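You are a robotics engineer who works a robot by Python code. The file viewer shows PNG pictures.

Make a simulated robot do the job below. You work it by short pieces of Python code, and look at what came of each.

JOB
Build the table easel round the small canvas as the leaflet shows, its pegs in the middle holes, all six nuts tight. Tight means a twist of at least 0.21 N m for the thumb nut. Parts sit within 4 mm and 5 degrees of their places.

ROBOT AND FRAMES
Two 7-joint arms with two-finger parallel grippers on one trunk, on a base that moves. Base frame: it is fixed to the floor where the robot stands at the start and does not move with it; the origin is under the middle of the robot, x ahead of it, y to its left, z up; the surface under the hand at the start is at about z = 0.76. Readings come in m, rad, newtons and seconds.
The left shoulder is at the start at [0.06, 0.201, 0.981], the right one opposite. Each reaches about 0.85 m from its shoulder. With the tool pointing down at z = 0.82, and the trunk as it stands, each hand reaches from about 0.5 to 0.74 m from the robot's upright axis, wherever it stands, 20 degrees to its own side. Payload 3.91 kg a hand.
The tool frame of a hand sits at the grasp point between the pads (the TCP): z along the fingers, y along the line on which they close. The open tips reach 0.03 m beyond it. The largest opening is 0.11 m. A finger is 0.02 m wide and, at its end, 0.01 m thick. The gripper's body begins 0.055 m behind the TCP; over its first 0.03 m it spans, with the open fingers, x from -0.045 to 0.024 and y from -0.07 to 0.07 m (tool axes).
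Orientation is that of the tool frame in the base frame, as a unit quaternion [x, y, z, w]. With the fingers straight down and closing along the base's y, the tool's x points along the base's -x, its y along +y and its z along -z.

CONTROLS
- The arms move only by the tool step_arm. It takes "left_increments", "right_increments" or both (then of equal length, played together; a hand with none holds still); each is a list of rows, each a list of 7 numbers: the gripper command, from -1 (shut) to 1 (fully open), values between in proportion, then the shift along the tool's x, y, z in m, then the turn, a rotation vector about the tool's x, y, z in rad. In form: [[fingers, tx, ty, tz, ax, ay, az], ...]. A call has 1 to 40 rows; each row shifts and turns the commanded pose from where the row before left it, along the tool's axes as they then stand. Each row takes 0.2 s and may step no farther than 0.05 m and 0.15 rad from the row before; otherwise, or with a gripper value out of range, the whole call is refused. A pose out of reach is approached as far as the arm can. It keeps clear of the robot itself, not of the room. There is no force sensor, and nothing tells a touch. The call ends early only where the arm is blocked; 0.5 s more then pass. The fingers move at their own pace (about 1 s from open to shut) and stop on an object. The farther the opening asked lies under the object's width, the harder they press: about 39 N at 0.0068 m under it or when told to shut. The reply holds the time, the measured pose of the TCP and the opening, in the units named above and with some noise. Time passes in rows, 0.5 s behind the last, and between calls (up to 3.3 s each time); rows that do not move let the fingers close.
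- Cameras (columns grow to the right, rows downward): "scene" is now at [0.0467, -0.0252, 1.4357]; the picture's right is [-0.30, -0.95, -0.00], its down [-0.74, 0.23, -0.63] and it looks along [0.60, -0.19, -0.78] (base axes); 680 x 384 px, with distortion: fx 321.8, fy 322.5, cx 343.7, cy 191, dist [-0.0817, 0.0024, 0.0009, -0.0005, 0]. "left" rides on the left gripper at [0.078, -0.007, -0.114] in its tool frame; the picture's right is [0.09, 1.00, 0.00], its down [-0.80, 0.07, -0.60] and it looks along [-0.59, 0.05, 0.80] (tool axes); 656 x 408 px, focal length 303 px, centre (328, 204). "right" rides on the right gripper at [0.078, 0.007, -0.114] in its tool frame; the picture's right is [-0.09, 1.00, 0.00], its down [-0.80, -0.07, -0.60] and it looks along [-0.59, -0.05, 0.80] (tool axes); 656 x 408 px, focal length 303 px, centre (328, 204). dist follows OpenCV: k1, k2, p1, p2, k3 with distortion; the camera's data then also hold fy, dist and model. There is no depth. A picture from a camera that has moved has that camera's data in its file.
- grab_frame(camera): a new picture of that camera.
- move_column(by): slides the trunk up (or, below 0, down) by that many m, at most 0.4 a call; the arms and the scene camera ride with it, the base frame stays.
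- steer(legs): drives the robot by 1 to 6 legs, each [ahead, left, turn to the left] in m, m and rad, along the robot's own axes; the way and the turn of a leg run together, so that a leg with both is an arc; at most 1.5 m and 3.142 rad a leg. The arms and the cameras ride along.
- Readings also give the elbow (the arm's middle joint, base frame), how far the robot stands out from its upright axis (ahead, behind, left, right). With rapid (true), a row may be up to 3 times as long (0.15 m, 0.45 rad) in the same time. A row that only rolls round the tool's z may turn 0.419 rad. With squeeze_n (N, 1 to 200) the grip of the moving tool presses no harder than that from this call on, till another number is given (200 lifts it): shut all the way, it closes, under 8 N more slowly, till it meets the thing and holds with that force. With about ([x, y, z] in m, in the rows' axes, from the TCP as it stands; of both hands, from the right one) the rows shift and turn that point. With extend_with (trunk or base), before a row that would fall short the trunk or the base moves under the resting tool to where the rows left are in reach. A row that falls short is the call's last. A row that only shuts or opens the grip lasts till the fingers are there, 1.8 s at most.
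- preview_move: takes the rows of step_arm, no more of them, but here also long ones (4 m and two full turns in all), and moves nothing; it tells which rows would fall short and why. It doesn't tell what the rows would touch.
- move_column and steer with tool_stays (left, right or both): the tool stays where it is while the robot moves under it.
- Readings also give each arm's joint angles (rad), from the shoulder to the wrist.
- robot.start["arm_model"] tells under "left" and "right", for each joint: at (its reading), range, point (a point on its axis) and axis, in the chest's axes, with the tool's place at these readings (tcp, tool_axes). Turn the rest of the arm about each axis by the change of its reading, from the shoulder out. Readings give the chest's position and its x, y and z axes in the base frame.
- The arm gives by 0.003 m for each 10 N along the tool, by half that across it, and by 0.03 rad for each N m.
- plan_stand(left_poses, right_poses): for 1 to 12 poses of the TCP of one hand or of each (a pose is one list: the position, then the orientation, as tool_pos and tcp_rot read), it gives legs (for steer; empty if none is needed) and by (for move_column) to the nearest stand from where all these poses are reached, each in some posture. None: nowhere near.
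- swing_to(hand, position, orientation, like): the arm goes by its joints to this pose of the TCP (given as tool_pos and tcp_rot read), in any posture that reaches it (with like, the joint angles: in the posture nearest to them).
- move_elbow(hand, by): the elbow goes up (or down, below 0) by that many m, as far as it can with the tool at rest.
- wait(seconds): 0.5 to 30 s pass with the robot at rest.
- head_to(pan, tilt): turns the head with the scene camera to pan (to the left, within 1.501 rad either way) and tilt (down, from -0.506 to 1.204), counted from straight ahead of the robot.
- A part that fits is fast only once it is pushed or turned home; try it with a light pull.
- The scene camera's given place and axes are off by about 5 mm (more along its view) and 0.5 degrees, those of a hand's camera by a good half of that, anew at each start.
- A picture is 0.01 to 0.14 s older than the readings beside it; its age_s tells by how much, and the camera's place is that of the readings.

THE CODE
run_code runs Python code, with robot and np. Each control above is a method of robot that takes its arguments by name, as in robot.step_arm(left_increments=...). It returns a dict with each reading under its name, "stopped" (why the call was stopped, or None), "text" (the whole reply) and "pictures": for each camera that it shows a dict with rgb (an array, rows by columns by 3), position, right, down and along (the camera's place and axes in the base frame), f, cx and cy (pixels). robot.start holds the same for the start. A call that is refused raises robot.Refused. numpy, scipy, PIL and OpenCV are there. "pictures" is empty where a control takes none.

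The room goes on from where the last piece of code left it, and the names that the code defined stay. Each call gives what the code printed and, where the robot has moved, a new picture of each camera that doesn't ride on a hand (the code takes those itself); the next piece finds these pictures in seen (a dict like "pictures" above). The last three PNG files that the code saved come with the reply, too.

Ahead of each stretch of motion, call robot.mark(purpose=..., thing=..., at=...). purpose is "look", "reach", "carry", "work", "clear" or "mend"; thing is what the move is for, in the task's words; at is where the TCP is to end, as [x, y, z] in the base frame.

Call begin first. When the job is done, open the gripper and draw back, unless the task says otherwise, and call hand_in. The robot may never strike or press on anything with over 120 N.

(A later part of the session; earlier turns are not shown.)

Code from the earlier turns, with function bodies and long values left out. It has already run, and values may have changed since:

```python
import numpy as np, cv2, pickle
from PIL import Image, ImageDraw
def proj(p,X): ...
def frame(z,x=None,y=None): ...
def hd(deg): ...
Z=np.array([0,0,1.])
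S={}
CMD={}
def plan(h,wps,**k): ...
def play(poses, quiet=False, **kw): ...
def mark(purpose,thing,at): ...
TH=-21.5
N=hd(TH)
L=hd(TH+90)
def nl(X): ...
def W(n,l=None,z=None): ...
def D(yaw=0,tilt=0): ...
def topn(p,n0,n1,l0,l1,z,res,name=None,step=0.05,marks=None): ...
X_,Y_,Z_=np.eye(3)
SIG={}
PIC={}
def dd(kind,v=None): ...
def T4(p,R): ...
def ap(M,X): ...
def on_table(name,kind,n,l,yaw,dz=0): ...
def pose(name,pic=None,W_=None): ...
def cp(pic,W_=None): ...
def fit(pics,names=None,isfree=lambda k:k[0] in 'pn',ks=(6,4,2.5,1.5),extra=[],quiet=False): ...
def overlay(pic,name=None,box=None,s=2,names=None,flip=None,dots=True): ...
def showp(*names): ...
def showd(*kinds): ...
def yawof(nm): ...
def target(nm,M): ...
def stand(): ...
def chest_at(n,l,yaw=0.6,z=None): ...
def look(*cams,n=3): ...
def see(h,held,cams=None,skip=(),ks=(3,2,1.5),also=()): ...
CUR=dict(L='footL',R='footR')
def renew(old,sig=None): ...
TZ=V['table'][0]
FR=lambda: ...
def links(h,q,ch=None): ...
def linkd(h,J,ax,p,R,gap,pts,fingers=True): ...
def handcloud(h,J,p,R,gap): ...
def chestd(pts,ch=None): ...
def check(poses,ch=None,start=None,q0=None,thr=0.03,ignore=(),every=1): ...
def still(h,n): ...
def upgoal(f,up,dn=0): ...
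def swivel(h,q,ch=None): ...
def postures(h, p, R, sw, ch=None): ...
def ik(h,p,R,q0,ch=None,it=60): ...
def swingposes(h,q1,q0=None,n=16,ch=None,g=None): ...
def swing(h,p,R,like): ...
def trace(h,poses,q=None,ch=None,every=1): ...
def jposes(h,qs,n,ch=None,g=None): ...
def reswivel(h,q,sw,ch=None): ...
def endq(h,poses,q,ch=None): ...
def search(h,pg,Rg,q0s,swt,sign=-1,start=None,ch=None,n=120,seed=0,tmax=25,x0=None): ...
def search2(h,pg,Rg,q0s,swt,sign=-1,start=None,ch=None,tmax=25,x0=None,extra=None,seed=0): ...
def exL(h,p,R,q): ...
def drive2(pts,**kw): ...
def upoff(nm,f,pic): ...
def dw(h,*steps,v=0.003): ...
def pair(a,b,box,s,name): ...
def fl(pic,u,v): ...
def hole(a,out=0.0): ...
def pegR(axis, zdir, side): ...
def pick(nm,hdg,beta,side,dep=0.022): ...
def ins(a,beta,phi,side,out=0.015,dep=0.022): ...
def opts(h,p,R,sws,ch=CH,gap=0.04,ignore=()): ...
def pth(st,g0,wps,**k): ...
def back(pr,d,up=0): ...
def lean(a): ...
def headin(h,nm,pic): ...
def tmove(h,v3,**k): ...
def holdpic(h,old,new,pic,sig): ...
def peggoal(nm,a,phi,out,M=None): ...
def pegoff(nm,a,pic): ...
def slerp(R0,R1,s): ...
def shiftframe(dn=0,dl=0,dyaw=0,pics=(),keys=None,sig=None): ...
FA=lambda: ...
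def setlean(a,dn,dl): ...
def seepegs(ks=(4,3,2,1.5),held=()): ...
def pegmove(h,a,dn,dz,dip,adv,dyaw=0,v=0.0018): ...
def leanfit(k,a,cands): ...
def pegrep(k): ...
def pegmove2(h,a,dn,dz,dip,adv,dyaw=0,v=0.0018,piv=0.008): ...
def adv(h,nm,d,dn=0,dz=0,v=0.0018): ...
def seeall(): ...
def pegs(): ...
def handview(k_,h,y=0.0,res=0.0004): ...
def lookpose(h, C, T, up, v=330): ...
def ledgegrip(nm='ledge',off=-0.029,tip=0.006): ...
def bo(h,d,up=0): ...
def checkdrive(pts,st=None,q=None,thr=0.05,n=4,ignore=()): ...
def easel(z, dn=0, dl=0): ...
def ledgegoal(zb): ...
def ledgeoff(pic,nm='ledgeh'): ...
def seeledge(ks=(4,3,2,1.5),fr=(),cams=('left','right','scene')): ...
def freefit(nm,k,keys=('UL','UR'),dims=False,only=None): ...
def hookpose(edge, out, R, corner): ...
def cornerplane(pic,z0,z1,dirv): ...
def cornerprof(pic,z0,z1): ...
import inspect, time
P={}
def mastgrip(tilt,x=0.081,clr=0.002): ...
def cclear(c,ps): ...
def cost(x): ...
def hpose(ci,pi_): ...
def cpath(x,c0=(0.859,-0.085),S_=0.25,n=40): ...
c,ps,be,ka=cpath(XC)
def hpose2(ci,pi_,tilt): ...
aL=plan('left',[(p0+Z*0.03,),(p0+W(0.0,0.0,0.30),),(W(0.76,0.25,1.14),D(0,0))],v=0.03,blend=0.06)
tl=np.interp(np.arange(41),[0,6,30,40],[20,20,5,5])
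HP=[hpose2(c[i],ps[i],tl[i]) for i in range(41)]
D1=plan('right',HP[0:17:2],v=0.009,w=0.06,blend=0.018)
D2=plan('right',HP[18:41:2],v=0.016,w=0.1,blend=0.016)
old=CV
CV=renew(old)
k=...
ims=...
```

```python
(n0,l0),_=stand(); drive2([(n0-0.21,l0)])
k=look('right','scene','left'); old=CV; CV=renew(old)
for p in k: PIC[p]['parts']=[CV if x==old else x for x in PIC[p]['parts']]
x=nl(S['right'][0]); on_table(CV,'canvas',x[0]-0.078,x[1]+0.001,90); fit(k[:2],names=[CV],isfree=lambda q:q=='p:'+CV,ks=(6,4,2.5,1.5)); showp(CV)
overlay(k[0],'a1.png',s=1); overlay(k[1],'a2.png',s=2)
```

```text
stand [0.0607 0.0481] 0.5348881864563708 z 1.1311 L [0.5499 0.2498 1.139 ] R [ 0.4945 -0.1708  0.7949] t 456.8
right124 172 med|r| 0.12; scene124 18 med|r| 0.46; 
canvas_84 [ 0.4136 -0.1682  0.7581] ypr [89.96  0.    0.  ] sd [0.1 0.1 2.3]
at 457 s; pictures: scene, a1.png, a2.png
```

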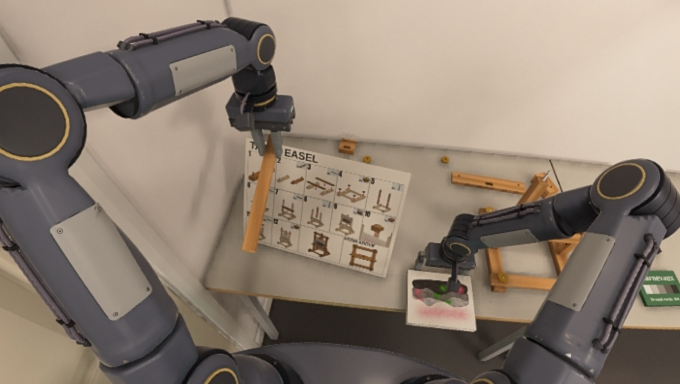

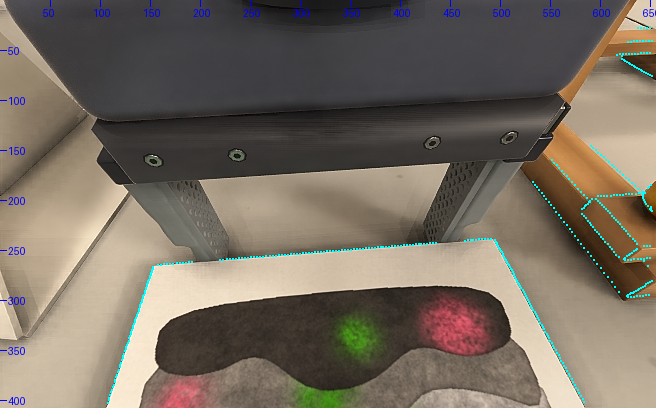

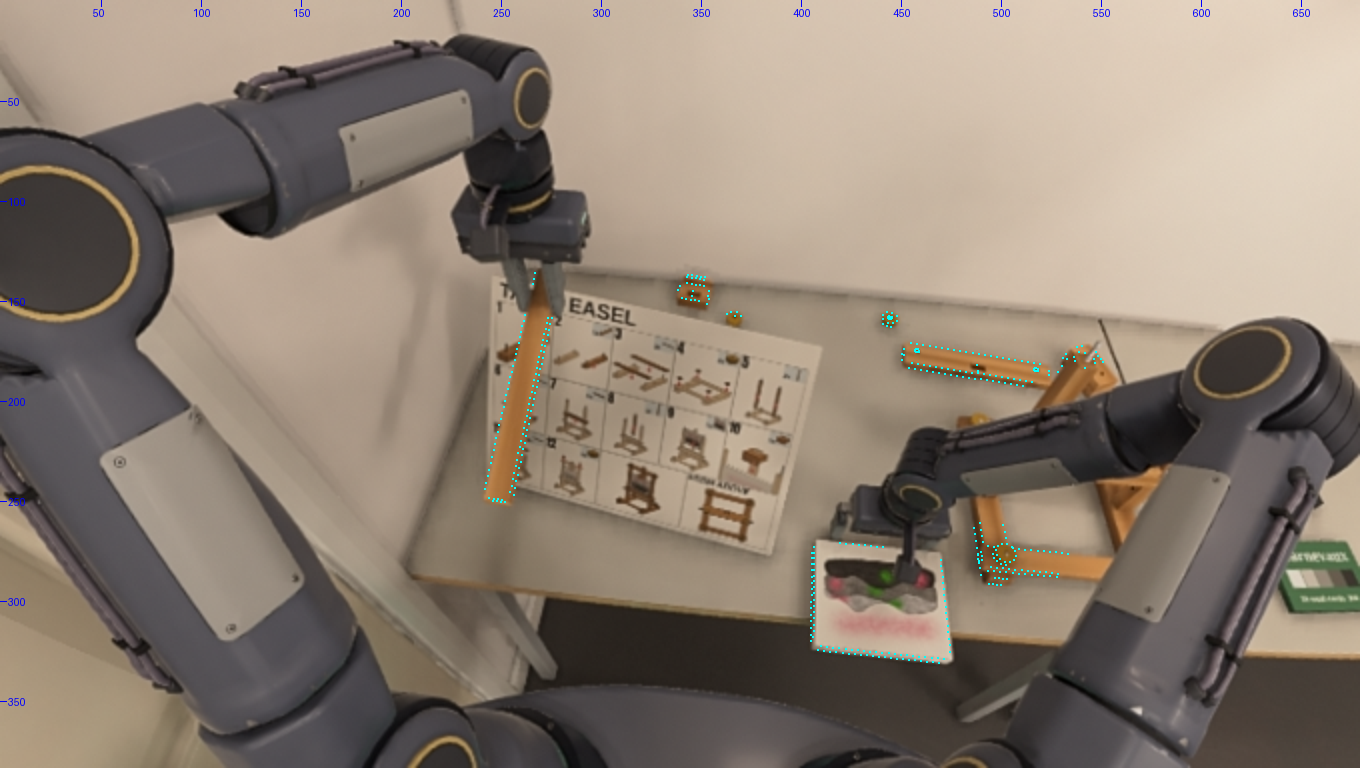

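```python
LE=CUR['LE']; showd('ledge'); showp(LE)
def mastgoal(h_,upright=True):
    # mast frame: x along (up), y across (to the left), z thickness; lower end centre h_ above the slot's mouth
    M=pose(LE); d=dd('ledge'); dm=dd('mast'); s=ap(M,[0,d['sy'],d['H']]); zz=M[:3,2]; yl=-M[:3,0]
    Rm=np.stack([zz,yl,np.cross(zz,yl)],1); return T4(s+zz*(h_+dm['L']/2)-Rm[:,2]*dm['H']/2,Rm)
pg,Rg=target('mastH',mastgoal(0.008)); print(nl(pg),nl(Rg.apply(Z)),nl(Rg.apply(X_)))
pO,RO=lookpose('right',W(0.49,-0.64,1.04),W(0.60,-0.4287,0.90),1); print(nl(pO),nl(RO.apply(Z)),nl(RO.apply(X_)))
for st_ in[(-0.12,-0.40),(-0.06,-0.45),(-0.05,-0.35)]:
    ch=chest_at(*st_); print(st_)
    opts('left',pg,Rg,(40,70,100,130),ch=ch,gap=0.024)
    print(' right'); opts('right',pO,RO,(-30,-60),ch=ch,gap=0.11)
```

```text
ledge L=243.3 W=46.6 H=23.9 ll=169.0 lo=-0.0 lw=6.9 lh=11.9 sy=10.9 sl=25.0 sw=13.1 hx=100.0 hy=-5.6 h=22.8 hw=23.0
ledgeE [ 0.589  -0.4287  0.8606] ypr [-90.11  -0.03  -1.75] sd [ 0.5  0.4  0.5 11.3  4.3  2.9]
[ 0.5777 -0.4286  1.1014] [ 0.948  -0.002  -0.3181] [-0.3181  0.0002 -0.9481]
[ 0.5239 -0.5597  0.9327] [ 0.4425  0.85   -0.2859] [0.132  0.2536 0.9583]
(-0.12, -0.4)
   sw 40 [-0.22  1.07  0.45  1.37 -2.32  0.9   1.92] elbow [ 0.23 -0.2   1.31] [(66, 'body-upR_76'), (67, 'body-upL_75')] chest 0.344
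   sw 40 [-0.22  1.07  0.45  1.37  0.83 -0.9  -1.23] elbow [ 0.23 -0.2   1.31] [(66, 'body-upR_76'), (67, 'body-upL_75')] chest 0.344
   sw 70 [ 0.04  1.27  0.97  1.37  0.59 -1.12 -1.53] elbow [ 0.26 -0.15  1.22] [(66, 'body-upR_76'), (67, 'body-upL_75')] chest 0.344
   sw 70 [ 0.04  1.27  0.97  1.37 -2.55  1.12  1.61] elbow [ 0.26 -0.15  1.22] [(66, 'body-upR_76'), (67, 'body-upL_75')] chest 0.344
   sw 100 [ 0.16  1.57  1.41  1.37  0.31 -1.27 -1.86] elbow [ 0.27 -0.14  1.11] [(66, 'body-upR_76'), (67, 'body-upL_75')] chest 0.344
   sw 130 [ 0.15  1.88  1.83  1.37  0.01 -1.33 -2.21] elbow [ 0.26 -0.19  1.02] [(66, 'body-upR_76'), (67, 'body-upL_75')] chest 0.344
 right
   sw -30 [0.46 1.15 0.2  1.24 1.09 0.91 0.78] elbow [ 0.22 -0.77  1.21] [(84, 'body-upR_76'), (92, 'body-pegR_78')] chest 0.391
   sw -30 [ 0.46  1.15  0.2   1.24 -2.05 -0.91 -2.37] elbow [ 0.22 -0.77  1.21] [(84, 'body-upR_76'), (92, 'body-pegR_78')] chest 0.391
   sw -60 [0.74 1.28 0.73 1.24 0.45 0.69 1.09] elbow [ 0.18 -0.83  1.15] [(84, 'body-upR_76'), (92, 'body-pegR_78')] chest 0.391
   sw -60 [ 0.74  1.28  0.73  1.24 -2.69 -0.69 -2.05] elbow [ 0.18 -0.83  1.15] [(84, 'body-upR_76'), (92, 'body-pegR_78')] chest 0.391
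(-0.06, -0.45)
   sw 40 [-0.1   0.9   0.49  1.7  -2.41  0.99  2.06] elbow [ 0.26 -0.2   1.34] [(66, 'body-upR_76'), (67, 'body-upL_75')] chest 0.286
   sw 40 [-0.1   0.9   0.49  1.7   0.73 -0.99 -1.08] elbow [ 0.26 -0.2   1.34] [(66, 'body-upR_76'), (67, 'body-upL_75')] chest 0.286
   sw 70 [ 0.22  1.17  1.02  1.7   0.56 -1.24 -1.45] elbow [ 0.3  -0.14  1.23] [(66, 'body-upR_76'), (67, 'body-upL_75')] chest 0.286
   sw 70 [ 0.22  1.17  1.02  1.7  -2.58  1.24  1.7 ] elbow [ 0.3  -0.14  1.23] [(66, 'body-upR_76'), (67, 'body-upL_75')] chest 0.286
   sw 100 [ 0.35  1.52  1.42  1.7   0.32 -1.41 -1.83] elbow [ 0.31 -0.13  1.11] [(66, 'body-upR_76'), (67, 'body-upL_75')] chest 0.286
   sw 130 [ 0.33  1.9   1.79  1.7   0.04 -1.49 -2.23] elbow [ 0.3  -0.18  0.99] [(66, 'body-upR_76'), (67, 'body-upL_75')] chest 0.286
 right
   sw -30 [0.43 1.06 0.19 1.56 1.33 0.81 0.48] elbow [ 0.27 -0.82  1.24] [(84, 'body-upR_76'), (92, 'body-pegR_78')] chest 0.324
   sw -30 [ 0.43  1.06  0.19  1.56 -1.81 -0.81 -2.66] elbow [ 0.27 -0.82  1.24] [(84, 'body-upR_76'), (92, 'body-pegR_78')] chest 0.324
   sw -60 [0.78 1.22 0.73 1.56 0.69 0.48 0.82] elbow [ 0.23 -0.9   1.16] [(84, 'body-upR_76'), (92, 'body-pegR_78')] chest 0.324
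   sw -60 [ 0.78  1.22  0.73  1.56 -2.45 -0.48 -2.32] elbow [ 0.23 -0.9   1.16] [(84, 'body-upR_76'), (92, 'body-pegR_78')] chest 0.324
(-0.05, -0.35)
   sw 40 [-0.33  1.05  0.48  1.52 -2.28  1.09  2.  ] elbow [ 0.28 -0.18  1.32] [(66, 'body-upR_76'), (67, 'body-upL_75')] chest 0.286
   sw 40 [-0.33  1.05  0.48  1.52  0.86 -1.1  -1.14] elbow [ 0.28 -0.18  1.32] [(66, 'body-upR_76'), (67, 'body-upL_75')] chest 0.286
   sw 70 [-0.05  1.29  0.99  1.52  0.59 -1.34 -1.44] elbow [ 0.33 -0.13  1.23] [(66, 'body-upR_76'), (67, 'body-upL_75')] chest 0.286
   sw 70 [-0.05  1.29  0.99  1.52 -2.55  1.34  1.7 ] elbow [ 0.33 -0.13  1.23] [(66, 'body-upR_76'), (67, 'body-upL_75')] chest 0.286
   sw 100 [ 0.08  1.61  1.4   1.52  0.27 -1.5  -1.78] elbow [ 0.34 -0.12  1.11] [(66, 'body-upR_76'), (67, 'body-upL_75')] chest 0.286
   sw 130 [ 0.07  1.95  1.8   1.52 -0.08 -1.54 -2.15] elbow [ 0.32 -0.17  1.01] [(66, 'body-upR_76'), (67, 'body-upL_75')] chest 0.286
 right
   sw -30 [0.64 1.03 0.24 1.47 1.05 0.94 0.64] elbow [ 0.24 -0.77  1.24] [(84, 'body-upR_76'), (92, 'body-pegR_78')] chest 0.331
   sw -30 [ 0.64  1.03  0.23  1.47 -2.09 -0.94 -2.5 ] elbow [ 0.24 -0.77  1.24] [(84, 'body-upR_76'), (92, 'body-pegR_78')] chest 0.331
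   sw -60 [0.97 1.19 0.79 1.47 0.42 0.69 1.01] elbow [ 0.19 -0.83  1.16] [(84, 'body-upR_76'), (92, 'body-pegR_78')] chest 0.331
   sw -60 [ 0.97  1.19  0.79  1.47 -2.72 -0.69 -2.13] elbow [ 0.19 -0.83  1.16] [(84, 'body-upR_76'), (92, 'body-pegR_78')] chest 0.331
at 457 s; pictures: none, as the robot has not moved
```

```python
def cvgrip(s,off=0.045,eng=0.02,yaw=0):
    # s=+1: camera to the left (+l), grip right of the centre
    M=pose(CV); x=nl(M[:3,3]); R=frame(hd(TH+yaw+yawof(CV)-90),x=s*L); tip=W(x[0]-0.06955+eng,x[1]-s*off,TZ+0.009); return tip-R.apply(Z)*0.03,R
for st_ in[(-0.12,-0.40),(-0.18,-0.40)]:
  ch=chest_at(*st_)
  for s in(1,-1):
    p,R=cvgrip(s); print(st_,s,nl(p)); opts('left',p,R,(30,60,90,120,150),ch=ch,gap=0.05,ignore=(CV,))
ch=chest_at(-0.0,-0.45)
for s in(1,-1):
    print('place',s); opts('left',W(0.583,-0.4287+s*0.045,1.034),D(90*s,0),(30,60,90),ch=ch,gap=0.018)
print(S['r']['text'][:3000])
```

```text
(-0.12, -0.4) 1 [ 0.334  -0.2132  0.7671]
   sw 30 [ 0.38  1.75 -0.09  1.77  2.73  1.95  1.16] elbow [ 0.24 -0.1   1.03] [(181, 'body-footL_71'), (187, 'body-slatN_74')] chest 0.161
   sw 30 [ 0.39  1.75 -0.09  1.77 -0.41 -1.95 -1.98] elbow [ 0.24 -0.1   1.03] [(181, 'body-footL_71'), (187, 'body-slatN_74')] chest 0.161
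   sw 60 [ 0.78  1.77  0.19  1.77 -0.81 -1.7  -2.34] elbow [0.17 0.   0.99] [(181, 'body-footL_71'), (187, 'body-slatN_74')] chest 0.161
   sw 60 [0.78 1.77 0.19 1.77 2.33 1.71 0.8 ] elbow [0.17 0.   0.99] [(181, 'body-footL_71'), (187, 'body-slatN_74')] chest 0.161
   sw 90 [ 1.16  1.89  0.45  1.77 -1.12 -1.36 -2.57] elbow [0.06 0.04 0.93] [(181, 'body-footL_71'), (187, 'body-slatN_74')] chest 0.161
   sw 90 [1.16 1.89 0.45 1.77 2.02 1.36 0.57] elbow [0.06 0.04 0.93] [(181, 'body-footL_71'), (187, 'body-slatN_74')] chest 0.161
(-0.12, -0.4) -1 [ 0.334  -0.1232  0.7671]
   sw 30 [ 0.79  1.61  0.    1.74  2.33  1.71 -2.08] elbow [0.17 0.03 1.04] [(185, 'body-leaflet'), (223, 'wrist-leaflet')] chest 0.175
   sw 30 [ 0.79  1.61  0.    1.74 -0.81 -1.71  1.07] elbow [0.17 0.03 1.04] [(185, 'body-leaflet'), (223, 'wrist-leaflet')] chest 0.175
   sw 60 [ 1.17  1.67  0.34  1.74  2.02  1.37 -2.31] elbow [0.07 0.08 0.99] [(185, 'body-leaflet'), (223, 'wrist-leaflet')] chest 0.175
   sw 60 [ 1.17  1.67  0.34  1.74 -1.12 -1.37  0.83] elbow [0.07 0.08 0.99] [(185, 'body-leaflet'), (223, 'wrist-leaflet')] chest 0.175
   sw 90 [ 1.51  1.85  0.63  1.75  1.75  0.97 -2.45] elbow [-0.05  0.08  0.93] [(185, 'body-leaflet'), (223, 'wrist-leaflet')] chest 0.175
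   sw 90 [ 1.51  1.85  0.63  1.74 -1.39 -0.97  0.69] elbow [-0.05  0.08  0.93] [(185, 'body-leaflet'), (223, 'wrist-leaflet')] chest 0.175
(-0.18, -0.4) 1 [ 0.334  -0.2132  0.7671]
   sw 30 [ 0.36  1.7  -0.04  1.64  2.77  1.77  1.19] elbow [ 0.19 -0.1   1.05] [(181, 'body-footL_71'), (187, 'body-slatN_74')] chest 0.219
   sw 30 [ 0.36  1.7  -0.04  1.64 -0.37 -1.77 -1.96] elbow [ 0.19 -0.1   1.05] [(181, 'body-footL_71'), (187, 'body-slatN_74')] chest 0.219
   sw 60 [ 0.73  1.74  0.28  1.64 -0.75 -1.55 -2.29] elbow [ 0.12 -0.01  1.  ] [(181, 'body-footL_71'), (187, 'body-slatN_74')] chest 0.219
   sw 60 [0.73 1.74 0.28 1.64 2.4  1.55 0.85] elbow [ 0.12 -0.01  1.  ] [(181, 'body-footL_71'), (187, 'body-slatN_74')] chest 0.219
   sw 90 [ 1.07  1.9   0.57  1.64 -1.05 -1.24 -2.54] elbow [0.03 0.03 0.93] [(181, 'body-footL_71'), (187, 'body-slatN_74')] chest 0.219
   sw 90 [1.07 1.9  0.57 1.64 2.09 1.24 0.6 ] elbow [0.03 0.03 0.93] [(181, 'body-footL_71'), (187, 'body-slatN_74')] chest 0.219
(-0.18, -0.4) -1 [ 0.334  -0.1232  0.7671]
   sw 30 [ 0.68  1.59  0.03  1.62  2.46  1.6  -1.98] elbow [0.14 0.   1.05] [(185, 'body-leaflet'), (223, 'wrist-leaflet')] chest 0.228
   sw 30 [ 0.68  1.59  0.03  1.62 -0.69 -1.6   1.16] elbow [0.14 0.   1.05] [(185, 'body-leaflet'), (223, 'wrist-leaflet')] chest 0.228
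   sw 60 [ 1.03  1.66  0.39  1.62  2.14  1.31 -2.24] elbow [0.05 0.06 1.  ] [(185, 'body-leaflet'), (223, 'wrist-leaflet')] chest 0.228
   sw 60 [ 1.03  1.66  0.39  1.62 -1.   -1.31  0.9 ] elbow [0.05 0.06 1.  ] [(185, 'body-leaflet'), (223, 'wrist-leaflet')] chest 0.228
   sw 90 [ 1.34  1.85  0.71  1.62  1.87  0.95 -2.42] elbow [-0.05  0.07  0.93] [(185, 'body-leaflet'), (223, 'wrist-leaflet')] chest 0.228
   sw 90 [ 1.34  1.85  0.71  1.62 -1.28 -0.95  0.72] elbow [-0.05  0.07  0.93] [(185, 'body-leaflet'), (223, 'wrist-leaflet')] chest 0.228
place 1
   sw 30 [-0.2   0.96  0.22  1.1  -0.54  1.27  2.11] elbow [ 0.33 -0.23  1.33] [(8, 'body-upL_75'), (36, 'wrist-upL_75')] chest 0.350
   sw 30 [-0.2   0.96  0.22  1.1   2.6  -1.27 -1.03] elbow [ 0.33 -0.23  1.33] [(8, 'body-upL_75'), (36, 'wrist-upL_75')] chest 0.350
   sw 60 [ 0.06  1.09  0.82  1.1  -1.02  1.47  2.32] elbow [ 0.36 -0.17  1.27] [(8, 'body-upL_75'), (36, 'wrist-upL_75')] chest 0.350
   sw 60 [ 0.06  1.09  0.82  1.1   2.12 -1.47 -0.82] elbow [ 0.36 -0.17  1.27] [(8, 'body-upL_75'), (36, 'wrist-upL_75')] chest 0.350
   sw 90 [ 0.2   1.32  1.32  1.1  -1.46  1.73  2.41] elbow [ 0.38 -0.15  1.19] [(8, 'body-upL_75'), (36, 'wrist-upL_75')] chest 0.350
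   sw 90 [ 0.2   1.32  1.32  1.1   1.68 -1.73 -0.73] elbow [ 0.38 -0.15  1.19] [(8, 'body-upL_75'), (36, 'wrist-upL_75')] chest 0.350
place -1
   sw 30 [-0.36  1.11  0.23  0.92 -0.53  1.34 -0.93] elbow [ 0.34 -0.29  1.31] [(7, 'body-upR_76'), (36, 'wrist-upR_76')] chest 0.349
   sw 30 [-0.36  1.11  0.23  0.92  2.61 -1.34  2.22] elbow [ 0.34 -0.29  1.31] [(7, 'body-upR_76'), (36, 'wrist-upR_76')] chest 0.349
   sw 60 [-0.15  1.21  0.79  0.92 -1.02  1.51 -0.75] elbow [ 0.37 -0.25  1.26] [(7, 'body-upR_76'), (36, 'wrist-upR_76')] chest 0.349
   sw 60 [-0.15  1.21  0.79  0.92  2.12 -1.51  2.39] elbow [ 0.37 -0.25  1.26] [(7, 'body-upR_76'), (36, 'wrist-upR_76')] chest 0.349
   sw 90 [-0.03  1.4   1.29  0.92 -1.48  1.74 -0.68] elbow [ 0.39 -0.23  1.19] [(7, 'body-upR_76'), (36, 'wrist-upR_76')] chest 0.349
   sw 90 [-0.03  1.4   1.29  0.92  1.66 -1.74  2.46] elbow [ 0.39 -0.23  1.19] [(7, 'body-upR_76'), (36, 'wrist-upR_76')] chest 0.349
time_s: 456.8
left_tool_pos: [0.6032, 0.0309, 1.139]
left_tcp_rot: [0.19, 0.982, 0.0, -0.002]
left_finger_gap: 0.023
left_joint angles: [-0.042, 0.443, 0.19, 1.482, -0.435, 1.326, 0.332]
left_elbow: [0.3751, 0.2289, 1.422]
right_tool_pos: [0.3975, -0.3402, 0.7949]
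right_tcp_rot: [0.187, 0.981, -0.01, 0.045]
right_finger_gap: 0.1097
right_joint angles: [0.403, 1.014, 0.272, 1.911, -1.529, 0.541, 1.178]
right_elbow: [0.2442, -0.4407, 1.2611]
trunk travel left (down, up): [-0.576, 0.014]
robot x, y, heading: [0.073, 0.0224, -0.367]
stands out: [0.54, 0.287, 0.372, 0.445]
chest position: [0.0741, 0.0225, 1.1311]
chest axes: [[0.9338, -0.3578, -0.0015], [0.3578, 0.9338, 0.0002], [0.0013, -0.0007, 1.0]]
head pan, tilt: [0.099, 0.92]
at 457 s; pictures: none, as the robot has not moved
```

```python
pR0,RR0=CMD['right']; pL0,RL0=CMD['left']; ST=(-0.12,-0.40)
aR=plan('right',[(pR0+W(0.004,0,0.02),),(pR0+W(0.0,0,0.06),),(W(0.50,-0.17,0.96),D(15,30))],v=0.035,blend=0.04)
aL=plan('left',[(W(0.55,0.16,1.16),D(0,35))],v=0.035,blend=0.06)
q=check({'left':aL,'right':aR},thr=0.05)
ch,s2=checkdrive([ST],st={'left':aL[-1][:2],'right':aR[-1][:2]},q=q,n=8,thr=0.06)
pg,Rg=target('mastH',mastgoal(0.012))
bL=pth(s2['left'],-1,[(pg+W(-0.05,0.02,0.05),slerp(s2['left'][1],Rg,0.9)),(pg+Z*0.015,Rg),(pg,)],v=0.03,blend=0.05)
bR=pth(s2['right'],1,[(pO,RO)],v=0.03,blend=0.05)
q2=check({'left':bL,'right':bR},ch=ch,start=s2,q0=q,thr=0.05)
trace('left',bL,q['left'],ch,2); trace('right',bR,q['right'],ch,2);
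```

```text
rows 8 ik err 0.0001 {'left': ([-0.33, 0.27, 0.16, 1.89, -0.92, 0.75, 0.98], [0.2, 0.34, 1.45]), 'right': ([0.52, 0.49, 0.43, 2.24, -1.92, 0.3, 1.32], [0.26, -0.33, 1.38])}
   r.finger-canvas_84 5@0; r-table 18@0
rows 24 ik err 0.0002 {'left': ([-0.53, 1.01, -0.08, 1.37, -2.15, 0.66, 2.16], [0.18, -0.27, 1.35]), 'right': ([0.81, 1.36, 0.91, 1.24, 0.16, 0.65, 1.27], [0.17, -0.85, 1.12])}
   mastH-ledgeE 13@10; r.finger-upR_76 14@20; r.finger-ledgeE 31@23; r.finger-pegR_78 49@23
  0 [-0.34  0.29  0.15  1.88 -0.97  0.73  1.02] 23 0.0000 [ 0.03 -0.12  1.45]
  2 [-0.44  0.42  0.07  1.82 -1.26  0.65  1.31] 21 0.0000 [ 0.06 -0.15  1.44]
  4 [-0.53  0.58 -0.02  1.73 -1.59  0.6   1.64] 18 0.0000 [ 0.1  -0.19  1.43]
  6 [-0.58  0.74 -0.07  1.59 -1.9   0.63  1.94] 15 0.0000 [ 0.13 -0.23  1.41]
  8 [-0.56  0.92 -0.08  1.43 -2.07  0.65  2.09] 14 0.0000 [ 0.17 -0.26  1.37]
  10 [-0.53  1.01 -0.08  1.37 -2.15  0.66  2.16] 14 0.0001 [ 0.18 -0.27  1.35]
  0 [ 0.5   0.49  0.4   2.22 -1.83  0.28  1.27] -31 0.0000 [ 0.08 -0.77  1.39]
  2 [ 0.51  0.54  0.43  2.11 -1.19  0.27  0.81] -32 0.0002 [ 0.09 -0.78  1.38]
  4 [ 0.66  0.64  0.61  1.98 -0.89  0.41  0.66] -40 0.0001 [ 0.1  -0.81  1.34]
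  6 [ 0.72  0.74  0.7   1.86 -0.72  0.52  0.64] -45 0.0000 [ 0.11 -0.83  1.32]
  8 [ 0.76  0.83  0.76  1.74 -0.58  0.61  0.67] -50 0.0000 [ 0.12 -0.84  1.29]
  10 [ 0.78  0.92  0.79  1.63 -0.46  0.68  0.72] -54 0.0000 [ 0.13 -0.85  1.26]
  12 [ 0.79  1.    0.81  1.53 -0.35  0.73  0.8 ] -57 0.0000 [ 0.14 -0.85  1.23]
  14 [ 0.79  1.08  0.83  1.44 -0.24  0.76  0.88] -60 0.0000 [ 0.15 -0.85  1.21]
  16 [ 0.8   1.16  0.85  1.37 -0.14  0.77  0.97] -62 0.0000 [ 0.16 -0.85  1.18]
  18 [ 0.8   1.23  0.86  1.31 -0.04  0.76  1.07] -65 0.0000 [ 0.16 -0.85  1.16]
  20 [0.81 1.29 0.89 1.27 0.05 0.72 1.17] -68 0.0000 [ 0.17 -0.85  1.14]
  22 [0.81 1.35 0.91 1.24 0.14 0.66 1.25] -71 0.0000 [ 0.17 -0.85  1.12]
  23 [0.81 1.36 0.91 1.24 0.16 0.65 1.27] -71 0.0001 [ 0.17 -0.85  1.12]
at 457 s; pictures: none, as the robot has not moved
```

```python
pg,Rg=target('mastH',mastgoal(0.012)); ch=chest_at(*ST); sh=W(ST[0]-stand()[0][0],ST[1]-stand()[0][1],0)
for l1 in(0.25,0.18):
 for yw in(-10,-20,-30,-40):
    aL=plan('left',[(W(0.58,l1,1.17),D(yw,72))],v=0.035,w=0.13,blend=0.06); o=[]
    for ds in(-3,0,3):
        q0=reswivel('left',S['left_q'],swivel('left',S['left_q'])+ds); q,em,mx=endq('left',aL,q0)
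        bL=pth((aL[-1][0]+sh,aL[-1][1]),-1,[(pg+W(-0.03,0.01,0.04),slerp(aL[-1][1],Rg,0.9)),(pg+Z*0.015,Rg),(pg,)],v=0.03,blend=0.05)
        q2,em2,mx2=endq('left',bL,q,ch); o.append((q[4:].round(2).tolist(),round(mx,2),q2[4:].round(2).tolist(),round(swivel('left',q2,ch)),round(mx2,2)))
    print(l1,yw,len(aL),*o,sep='\n    ')
```

```text
0.25
    -10
    12
    ([-2.83, 0.49, 2.29], np.float64(1.04), [-2.39, 0.99, 1.79], 52, np.float64(0.15))
    ([-2.83, 0.49, 2.29], np.float64(0.95), [-2.39, 0.99, 1.79], 52, np.float64(0.15))
    ([-2.83, 0.49, 2.29], np.float64(0.88), [-2.39, 0.99, 1.79], 52, np.float64(0.15))
0.25
    -20
    12
    ([-0.48, -0.34, -0.16], np.float64(0.34), [0.91, -0.79, -1.12], 29, np.float64(0.26))
    ([-0.55, -0.35, -0.06], np.float64(0.25), [0.93, -0.76, -1.09], 25, np.float64(0.27))
    ([-0.61, -0.37, 0.01], np.float64(0.18), [0.96, -0.72, -1.04], 20, np.float64(0.28))
0.25
    -30
    13
    ([0.71, -0.1, -1.71], np.float64(0.53), [0.59, -1.13, -1.55], 71, np.float64(0.16))
    ([0.46, -0.08, -1.44], np.float64(0.44), [0.67, -1.06, -1.45], 61, np.float64(0.17))
    ([0.26, -0.08, -1.23], np.float64(0.36), [0.74, -1.0, -1.37], 53, np.float64(0.2))
0.25
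    -40
    13
    ([1.29, 0.43, -2.21], np.float64(0.43), [2.83, 0.1, -1.88], -52, np.float64(0.6))
    ([1.01, 0.28, -2.02], np.float64(0.4), [0.49, -1.19, -1.67], 82, np.float64(0.31))
    ([0.66, 0.2, -1.72], np.float64(0.35), [0.61, -1.12, -1.53], 69, np.float64(0.19))
0.18
    -10
    12
    ([-2.77, 0.57, 2.52], np.float64(0.67), [-2.16, 0.68, 2.14], 16, np.float64(0.12))
    ([-2.75, 0.58, 2.47], np.float64(0.62), [-2.19, 0.73, 2.09], 21, np.float64(0.12))
    ([-2.72, 0.59, 2.43], np.float64(0.58), [-2.22, 0.78, 2.04], 26, np.float64(0.12))
0.18
    -20
    12
    ([-0.7, -0.66, 0.6], np.float64(0.88), [0.05, -0.1, 0.86], -48, np.float64(0.12))
    ([-2.83, 0.46, 2.24], np.float64(1.16), [-2.36, 0.95, 1.84], 47, np.float64(0.15))
    ([-2.83, 0.46, 2.24], np.float64(1.06), [-2.36, 0.95, 1.84], 47, np.float64(0.15))
0.18
    -30
    13
    ([-0.31, -0.28, -0.41], np.float64(0.28), [0.93, -0.77, -1.09], 26, np.float64(0.26))
    ([-0.42, -0.29, -0.27], np.float64(0.2), [0.96, -0.73, -1.05], 21, np.float64(0.26))
    ([-0.53, -0.31, -0.14], np.float64(0.16), [0.98, -0.69, -1.01], 17, np.float64(0.26))
0.18
    -40
    13
    ([0.42, -0.04, -1.41], np.float64(0.35), [0.71, -1.03, -1.4], 57, np.float64(0.18))
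    ([0.23, -0.04, -1.22], np.float64(0.3), [0.77, -0.96, -1.32], 48, np.float64(0.21))
    ([0.04, -0.04, -1.03], np.float64(0.26), [0.84, -0.89, -1.23], 39, np.float64(0.25))
at 457 s; pictures: none, as the robot has not moved
```

```python
pO,RO=lookpose('right',W(0.46,-0.69,1.07),W(0.60,-0.4287,0.91),1)
aR=plan('right',[(pR0+W(0.004,0,0.02),),(pR0+W(0.0,0,0.06),),(W(0.53,-0.17,0.97),D(35,40))],v=0.03,blend=0.04)
for n1,z1,yw in((0.55,1.21,-30),(0.55,1.21,-34),(0.57,1.24,-28)):
    aL=plan('left',[(W(n1,0.19,z1),D(yw,74))],v=0.035,w=0.13,blend=0.06)
    print('--',[endq('left',aL,reswivel('left',S['left_q'],swivel('left',S['left_q'])+ds))[0][4:].round(2) for ds in(-4,0,4)],endq('left',aL,S['left_q'])[2])
    q=check({'left':aL,'right':aR},thr=0.06)
    ch,s2=checkdrive([ST],st={'left':aL[-1][:2],'right':aR[-1][:2]},q=q,n=8,thr=0.06)
    bL=pth(s2['left'],-1,[(pg+W(-0.04,0.0,0.04),slerp(s2['left'][1],Rg,0.9)),(pg+Z*0.015,Rg),(pg,)],v=0.03,blend=0.05)
    bR=pth(s2['right'],1,[(pO,RO)],v=0.03,blend=0.05)
    q2=check({'left':bL,'right':bR},ch=ch,start=s2,q0=q,thr=0.06)
```

```text
-- [array([ 2.2 ,  0.35, -2.76]), array([ 0.98, -0.38, -1.88]), array([ 0.59, -0.23, -1.38])] 0.856308327993639
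rows 13 ik err 0.0002 {'left': ([1.23, 0.67, 1.68, 2.2, 0.98, -0.38, -1.88], [0.18, 0.53, 1.31]), 'right': ([0.57, 0.51, 0.32, 2.13, -1.72, -0.09, 0.72], [0.26, -0.33, 1.38])}
   l-leftwall -109@12; r.finger-canvas_84 5@0; r-table 16@0; mastH-leaflet 41@12; r.finger-slatN_74 57@0; r.finger-leaflet 59@3; r.body-leaflet 60@1
  at [ 0.04 -0.01] l-leftwall -53@0; r.finger-upL_75 37@0; r.body-upL_75 41@0; mastH-leaflet 52@0
  at [ 0.02 -0.06] l-leftwall 3@0; r.finger-upL_75 28@0; r.body-upL_75 48@0; r.finger-ledgeE 57@0
  at [-0.01 -0.12] l-leftwall 59@0
rows 26 ik err 0.2498 {'left': ([0.07, 1.31, 1.04, 1.37, 0.56, -1.15, -1.59], [0.26, -0.14, 1.21]), 'right': ([0.16, 1.07, -0.46, 1.34, -1.57, -1.35, 2.97], [0.23, -0.7, 1.27])}
   mastH-ledgeE 13@12; mastH-upL_75 60@7
-- [array([ 1.93,  0.41, -2.53]), array([ 1.94,  0.38, -2.56]), array([ 1.11, -0.27, -2.05])] 0.7668235451574967
rows 13 ik err 0.0002 {'left': ([0.74, 0.1, 0.79, 2.17, 1.94, 0.38, -2.56], [0.14, 0.39, 1.44]), 'right': ([0.57, 0.51, 0.32, 2.13, -1.72, -0.09, 0.72], [0.26, -0.33, 1.38])}
   r.finger-canvas_84 5@0; r-table 16@0; l-leftwall 30@12; mastH-leaflet 41@12; r.finger-slatN_74 57@0; r.finger-leaflet 59@3; r.body-leaflet 60@1
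  at [ 0.04 -0.01] r.finger-upL_75 37@0; r.body-upL_75 41@0; mastH-leaflet 52@0
  at [ 0.02 -0.06] r.finger-upL_75 28@0; r.body-upL_75 48@0; r.finger-ledgeE 57@0
rows 26 ik err 0.2498 {'left': ([-1.1, 1.43, -1.23, 1.37, 2.83, 0.1, -1.88], [0.09, -0.46, 1.28]), 'right': ([0.16, 1.07, -0.46, 1.34, -1.57, -1.35, 2.97], [0.23, -0.7, 1.27])}
   mastH-ledgeE 13@12; arms 47@17
-- [array([ 2.21,  0.21, -2.73]), array([ 0.78, -0.17, -1.47]), array([ 0.45, -0.13, -1.1 ])] 0.7868030890444132
rows 13 ik err 0.0002 {'left': ([1.19, 0.38, 1.54, 2.1, 0.78, -0.17, -1.47], [0.16, 0.47, 1.39]), 'right': ([0.57, 0.51, 0.32, 2.13, -1.72, -0.09, 0.72], [0.26, -0.33, 1.38])}
   l-leftwall -49@12; r.finger-canvas_84 5@0; r-table 16@0; mastH-leaflet 39@12; r.finger-slatN_74 57@0; r.finger-leaflet 59@3; r.body-leaflet 60@1
  at [ 0.04 -0.01] l-leftwall 7@0; r.finger-upL_75 37@0; r.body-upL_75 41@0; mastH-leaflet 50@0
  at [ 0.02 -0.06] r.finger-upL_75 28@0; r.body-upL_75 48@0; r.finger-ledgeE 57@0
rows 26 ik err 0.2498 {'left': ([-0.01, 1.2, 0.84, 1.37, 0.67, -1.07, -1.46], [0.25, -0.16, 1.25]), 'right': ([0.16, 1.07, -0.46, 1.34, -1.57, -1.35, 2.97], [0.23, -0.7, 1.27])}
   mastH-ledgeE 13@11; mastH-upL_75 56@6
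at 457 s; pictures: none, as the robot has not moved
```

```python
aR=plan('right',[(pR0+W(0.004,0,0.02),),(pR0+W(0.0,0,0.06),),(W(0.50,-0.17,0.94),D(10,10))],v=0.035,blend=0.04)
q=check({'right':aR},thr=0.06); q['left']=S['left_q']
ch,s2=checkdrive([ST],st={'left':CMD['left'],'right':aR[-1][:2]},q=q,n=8,thr=0.06)
q0s=[reswivel('left',S['left_q'],swivel('left',S['left_q'])+ds) for ds in(0,-5,5)]
def mkL(x): return pth(s2['left'],-1,[(W(x[0],x[1],x[2]),D(x[3],x[4])),(pg+W(-0.01,0,0.025),Rg),(pg,)],v=0.035,w=0.13,blend=0.07)
rng=np.random.default_rng(1); res=[]; t0=time.time()
while time.time()-t0<25:
    x=np.array([rng.uniform(0.42,0.52),rng.uniform(-0.40,-0.22),rng.uniform(1.10,1.22),rng.uniform(-50,-10),rng.uniform(50,85)]); a=mkL(x); cst=len(a)*0.05; sws=[]
    for q0 in q0s:
        qq,em,mx=endq('left',a,q0,ch); sw=swivel('left',qq,ch); sws.append(round(sw)); cst+=(qq[5]>-0.5)*5+mx*2+em*100+abs(sw-45)*0.02
        if cst>6: break
    res.append((round(cst,2),x.round(3).tolist(),len(a),sws))
res.sort(); print(len(res),*res[:6],sep='\n')
bL=mkL(np.array(res[0][1])); bR=pth(s2['right'],1,[(pO,RO)],v=0.03,blend=0.05)
q2=check({'left':bL,'right':bR},ch=ch,start=s2,q0=q,thr=0.06); trace('left',bL,q['left'],ch,2); trace('right',bR,q['right'],ch,3);
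```

```text
rows 6 ik err 0.0000 {'right': ([0.5, 0.63, 0.54, 2.03, -1.14, 0.68, 0.7], [0.3, -0.33, 1.35])}
   r.finger-canvas_84 5@0; r-table 18@0; r.finger-slatN_74 57@0; r.body-leaflet 60@1; r.finger-leaflet 60@2
  at [ 0.04 -0.01] r.body-upL_75 56@0
427
(np.float64(3.12), [0.47, -0.295, 1.164, -49.189, 83.124], 23, [44, 58, 31])
(np.float64(3.15), [0.428, -0.296, 1.109, -46.433, 83.977], 22, [43, 54, 34])
(np.float64(3.21), [0.42, -0.281, 1.12, -43.647, 81.713], 21, [43, 54, 34])
(np.float64(3.32), [0.46, -0.297, 1.176, -48.382, 78.519], 22, [39, 55, 25])
(np.float64(3.34), [0.427, -0.282, 1.118, -40.997, 79.885], 21, [35, 45, 28])
(np.float64(3.34), [0.464, -0.272, 1.139, -41.142, 83.398], 21, [37, 48, 29])
rows 23 ik err 0.0002 {'left': ([-0.18, 1.08, 0.52, 1.37, 0.81, -0.93, -1.27], [0.23, -0.19, 1.3]), 'right': ([0.92, 1.24, 0.9, 1.34, 0.28, 0.72, 1.2], [0.14, -0.88, 1.15])}
   mastH-ledgeE 13@22; mastH-upL_75 31@16; l.finger-upL_75 49@17
  0 [-0.04  0.44  0.2   1.48 -0.43  1.3   0.32] 27 0.0001 [ 0.08 -0.1   1.42]
  2 [ 0.    0.38  0.24  1.57 -0.41  1.09  0.23] 28 0.0000 [ 0.06 -0.09  1.43]
  4 [ 0.08  0.33  0.29  1.67 -0.35  0.82  0.08] 28 0.0000 [ 0.05 -0.08  1.43]
  6 [ 0.2   0.32  0.38  1.76 -0.23  0.55 -0.15] 30 0.0000 [ 0.04 -0.07  1.43]
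  8 [ 0.44  0.37  0.61  1.82 -0.02  0.32 -0.51] 35 0.0001 [ 0.05 -0.04  1.41]
  10 [ 0.73  0.55  0.96  1.85  0.05  0.15 -0.84] 48 0.0002 [0.07 0.01 1.36]
  12 [ 0.87  0.85  1.21  1.82 -0.06  0.07 -1.06] 67 0.0001 [0.1  0.06 1.28]
  14 [ 0.79  0.96  1.2   1.81 -0.11 -0.09 -1.12] 71 0.0000 [0.13 0.06 1.25]
  16 [ 0.43  0.83  0.87  1.79  0.14 -0.44 -1.05] 55 0.0001 [ 0.16 -0.02  1.31]
  18 [ 0.07  0.86  0.63  1.67  0.52 -0.69 -1.14] 45 0.0001 [ 0.19 -0.1   1.33]
  20 [-0.15  1.    0.54  1.45  0.8  -0.89 -1.27] 43 0.0000 [ 0.22 -0.17  1.32]
  22 [-0.18  1.08  0.52  1.37  0.81 -0.93 -1.27] 44 0.0001 [ 0.23 -0.19  1.3 ]
  0 [ 0.51  0.64  0.56  2.01 -1.1   0.69  0.68] -38 0.0000 [ 0.12 -0.78  1.35]
  3 [ 0.62  0.73  0.65  1.82 -0.8   0.8   0.59] -44 0.0000 [ 0.13 -0.81  1.32]
  6 [ 0.69  0.83  0.71  1.64 -0.57  0.92  0.6 ] -49 0.0000 [ 0.14 -0.83  1.29]
  9 [ 0.75  0.93  0.75  1.49 -0.38  0.99  0.68] -53 0.0000 [ 0.14 -0.84  1.26]
  12 [ 0.79  1.02  0.78  1.38 -0.21  1.02  0.8 ] -56 0.0000 [ 0.15 -0.85  1.23]
  15 [ 0.83  1.1   0.81  1.32 -0.04  0.99  0.93] -59 0.0000 [ 0.15 -0.86  1.2 ]
  18 [0.88 1.17 0.85 1.31 0.11 0.89 1.07] -62 0.0000 [ 0.14 -0.87  1.17]
  21 [0.92 1.23 0.9  1.34 0.26 0.74 1.19] -66 0.0000 [ 0.14 -0.87  1.15]
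  22 [0.92 1.24 0.9  1.34 0.28 0.72 1.2 ] -67 0.0001 [ 0.14 -0.88  1.15]
at 457 s; pictures: none, as the robot has not moved
```

```python
XL=np.array([0.42,-0.281,1.12,-43.6,81.7]); out=[]
for k in PIC:
    if k in P:
        c_=cp(k); X=np.array([W(-0.5,-0.4,0.3),W(-0.4,-0.7,0),W(-0.4,0.0,0),W(-0.6,-0.4,0.9)]); uv=proj(c_,X); h_,w_=P[k]['rgb'].shape[:2]
        ok=(uv[:,0]>0)&(uv[:,0]<w_)&(uv[:,1]>0)&(uv[:,1]<(230 if PIC[k]['cam']!='scene' else h_))
        if ok.any(): out.append((k,ok.astype(int).tolist()))
print(out)
sel=[o[0] for o in sorted(out,key=lambda o:-sum(o[1]))[:6]]
if sel:
    ims=[np.array(overlay(k,None,s=1,dots=False).resize((656,408))) for k in sel]; ims+=[ims[0]*0]*(6-len(ims)); print(sel)
    Image.fromarray(np.vstack([np.hstack(ims[i:i+2]) for i in(0,2,4)])).save('a0.png')
```

```text
[('right4', [0, 0, 1, 0]), ('right35', [1, 1, 1, 0]), ('right36', [1, 1, 1, 0]), ('right37', [1, 1, 1, 0]), ('right38', [1, 1, 1, 0]), ('right39', [0, 1, 0, 0]), ('right40', [0, 1, 0, 0]), ('right41', [0, 1, 0, 0]), ('right42', [0, 1, 0, 0]), ('right43', [0, 1, 0, 0]), ('right44', [0, 1, 0, 0]), ('right45', [0, 1, 0, 0]), ('right48', [0, 1, 0, 0]), ('right49', [0, 1, 0, 0]), ('right52', [0, 1, 0, 0]), ('left55', [0, 0, 1, 0]), ('left56', [0, 0, 1, 0]), ('left57', [0, 0, 1, 0]), ('left58', [0, 0, 1, 0]), ('left59', [0, 0, 1, 0]), ('left61', [0, 0, 1, 0]), ('left62', [0, 0, 1, 0]), ('left66', [0, 0, 1, 0]), ('left67', [0, 0, 1, 0]), ('left68', [0, 0, 1, 0]), ('right72', [0, 0, 1, 0]), ('right73', [0, 0, 1, 0]), ('right74', [0, 0, 1, 0]), ('right75', [0, 0, 1, 0]), ('right76', [0, 1, 0, 0]), ('right77', [0, 1, 0, 0]), ('left78', [0, 0, 1, 0]), ('left81', [0, 0, 1, 0]), ('left104', [0, 0, 1, 0]), ('left108', [0, 0, 1, 0]), ('left109', [0, 0, 1, 0]), ('left110', [0, 0,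 1, 0]), ('left111', [0, 0, 1, 0]), ('left112', [0, 0, 1, 0]), ('left113', [0, 0, 1, 0])]
['right35', 'right36', 'right37', 'right38', 'right4', 'right39']
at 457 s; pictures: a0.png
```

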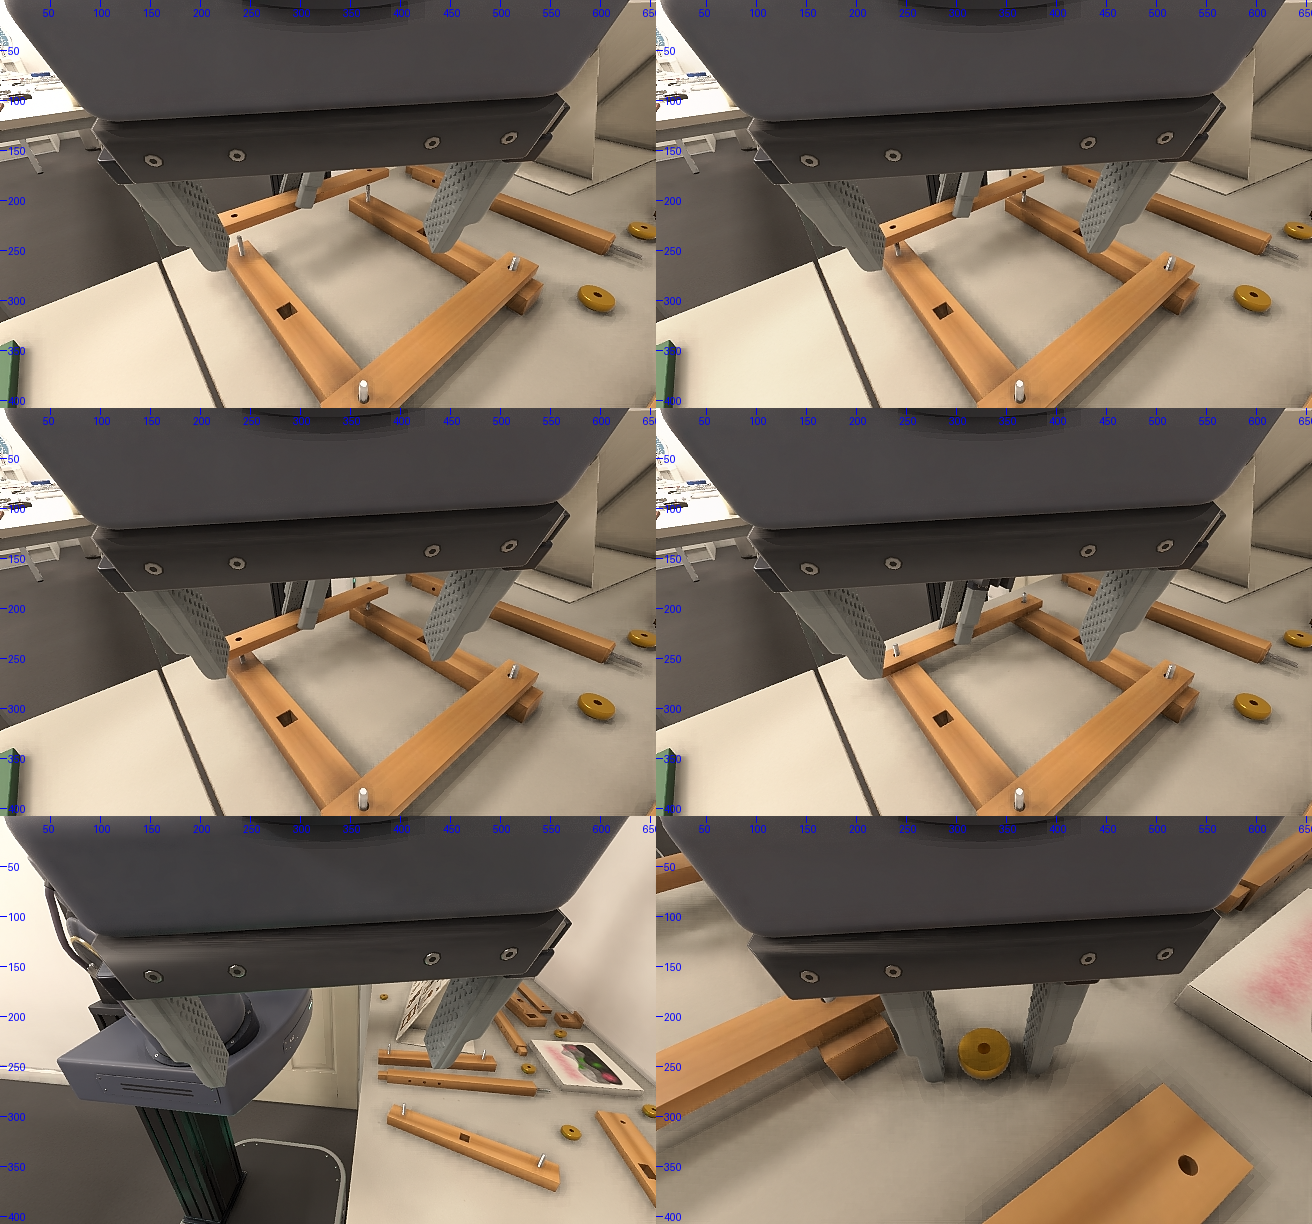

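```python
mark('clear','canvas',aR[-1][0]); play({'right':aR})
mark('carry','mast',pg); drive2([ST])
bL=plan('left',[(W(*XL[:3]),D(XL[3],XL[4])),(pg+W(-0.01,0,0.025),Rg),(pg,)],v=0.035,w=0.13,blend=0.07); bR=plan('right',[(pO,RO)],v=0.03,blend=0.05)
check({'left':bL,'right':bR},thr=0.06); print([swivel('left',endq('left',bL,reswivel('left',S['left_q'],swivel('left',S['left_q'])+ds))[0]) for ds in(-5,0,5)])
k=see('scene',None,cams=('scene',),skip=('clamp',)) if False else look('scene'); overlay(k,'a0.png')
```

```text
right pos [ 0.402  -0.3417  0.94  ] err mm [-0.9 -0.3 -0. ] rot err deg [-0.01  0.2  -0.03] gap 0.1097 q [ 0.49  0.63  0.53  2.04 -1.15  0.68  0.71] t 458.5
stand [-0.12   -0.4004] 0.8413535995267161 z 1.1327 L [ 0.3667 -0.1965  1.1395] R [ 0.3182 -0.6151  0.9399] t 461.6
rows 23 ik err 0.0002 {'left': ([-0.2, 1.08, 0.49, 1.36, 0.82, -0.91, -1.26], [0.23, -0.19, 1.3]), 'right': ([0.93, 1.23, 0.9, 1.34, 0.28, 0.72, 1.19], [0.14, -0.88, 1.15])}
   mastH-ledgeE 13@20; mastH-upL_75 41@16; l.finger-upL_75 50@16
[np.float64(53.13347932110494), np.float64(42.21792970386226), np.float64(33.359791187842376)]
at 462 s; pictures: scene, a0.png
```

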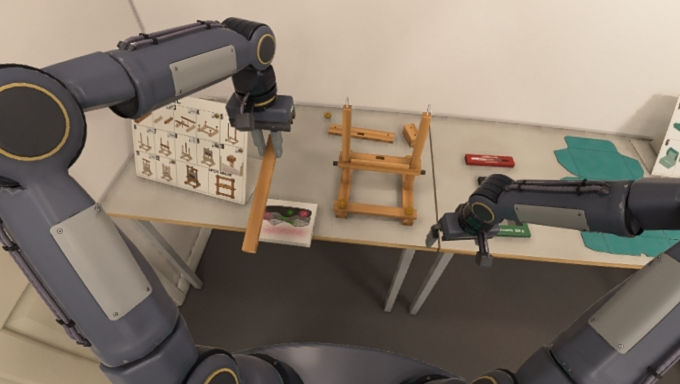

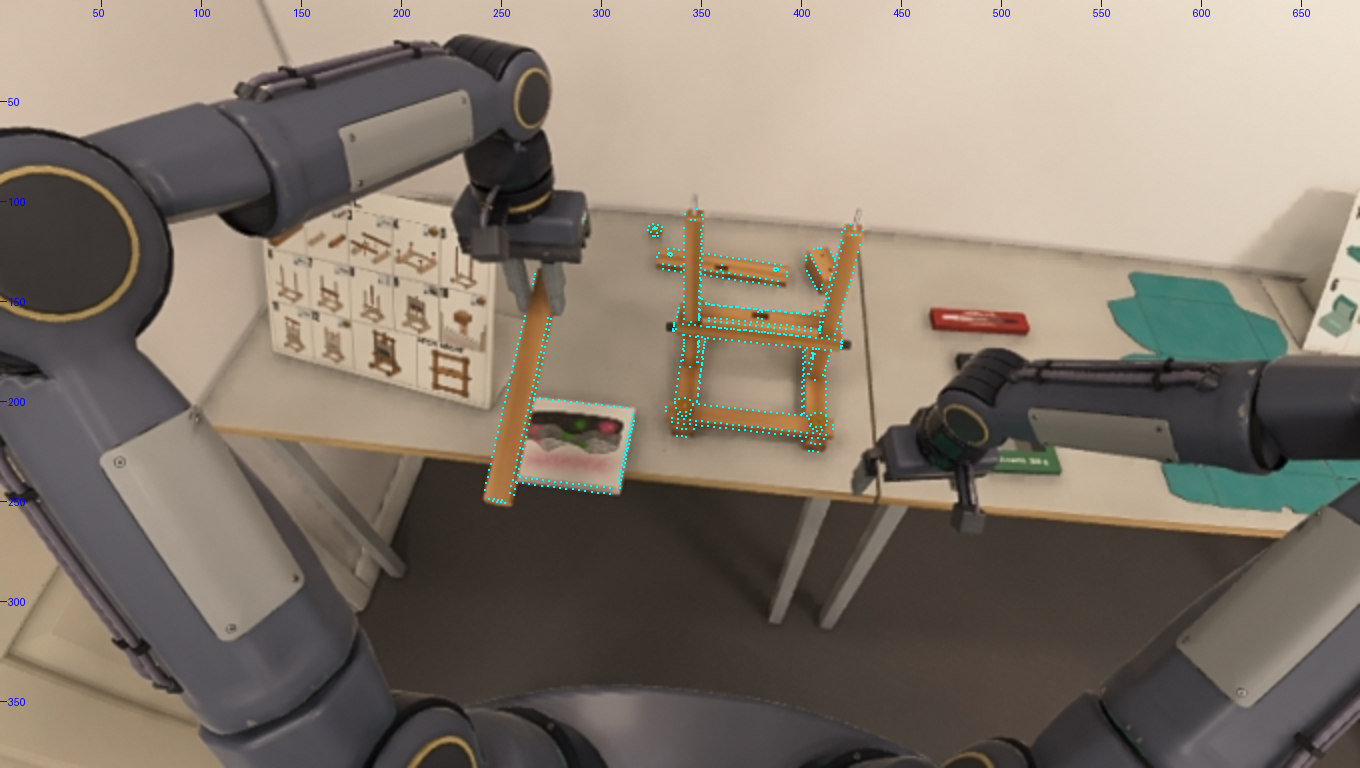

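```python
mark('carry','mast',pg); play({'left':bL,'right':bR}); print(swivel('left',S['left_q']))
SIG['p:mastH']=np.array([0.0008,0.0003,0.001,0.003,0.01,0.003])
k=look('right','scene','left'); overlay(k[0],'a0.png'); overlay(k[1],'a1.png',box=(280,30,480,240),s=5); overlay(k[2],'a2.png',s=1)
```

```text
left pos [ 0.3795 -0.6113  1.1061] err mm [-1.  -0.8  0.7] rot err deg [ 0.02 -0.15 -0.53] gap 0.023 q [-0.18  1.07  0.53  1.38  0.8  -0.93 -1.27] t 467.3
right pos [ 0.2408 -0.7457  0.9659] err mm [1.  0.8 0. ] rot err deg [-0.14 -0.22 -0.11] gap 0.1097 q [0.93 1.23 0.9  1.36 0.29 0.7  1.18] t 467.3
44.018549234661265
at 467 s; pictures: scene, a0.png, a1.png, a2.png
```

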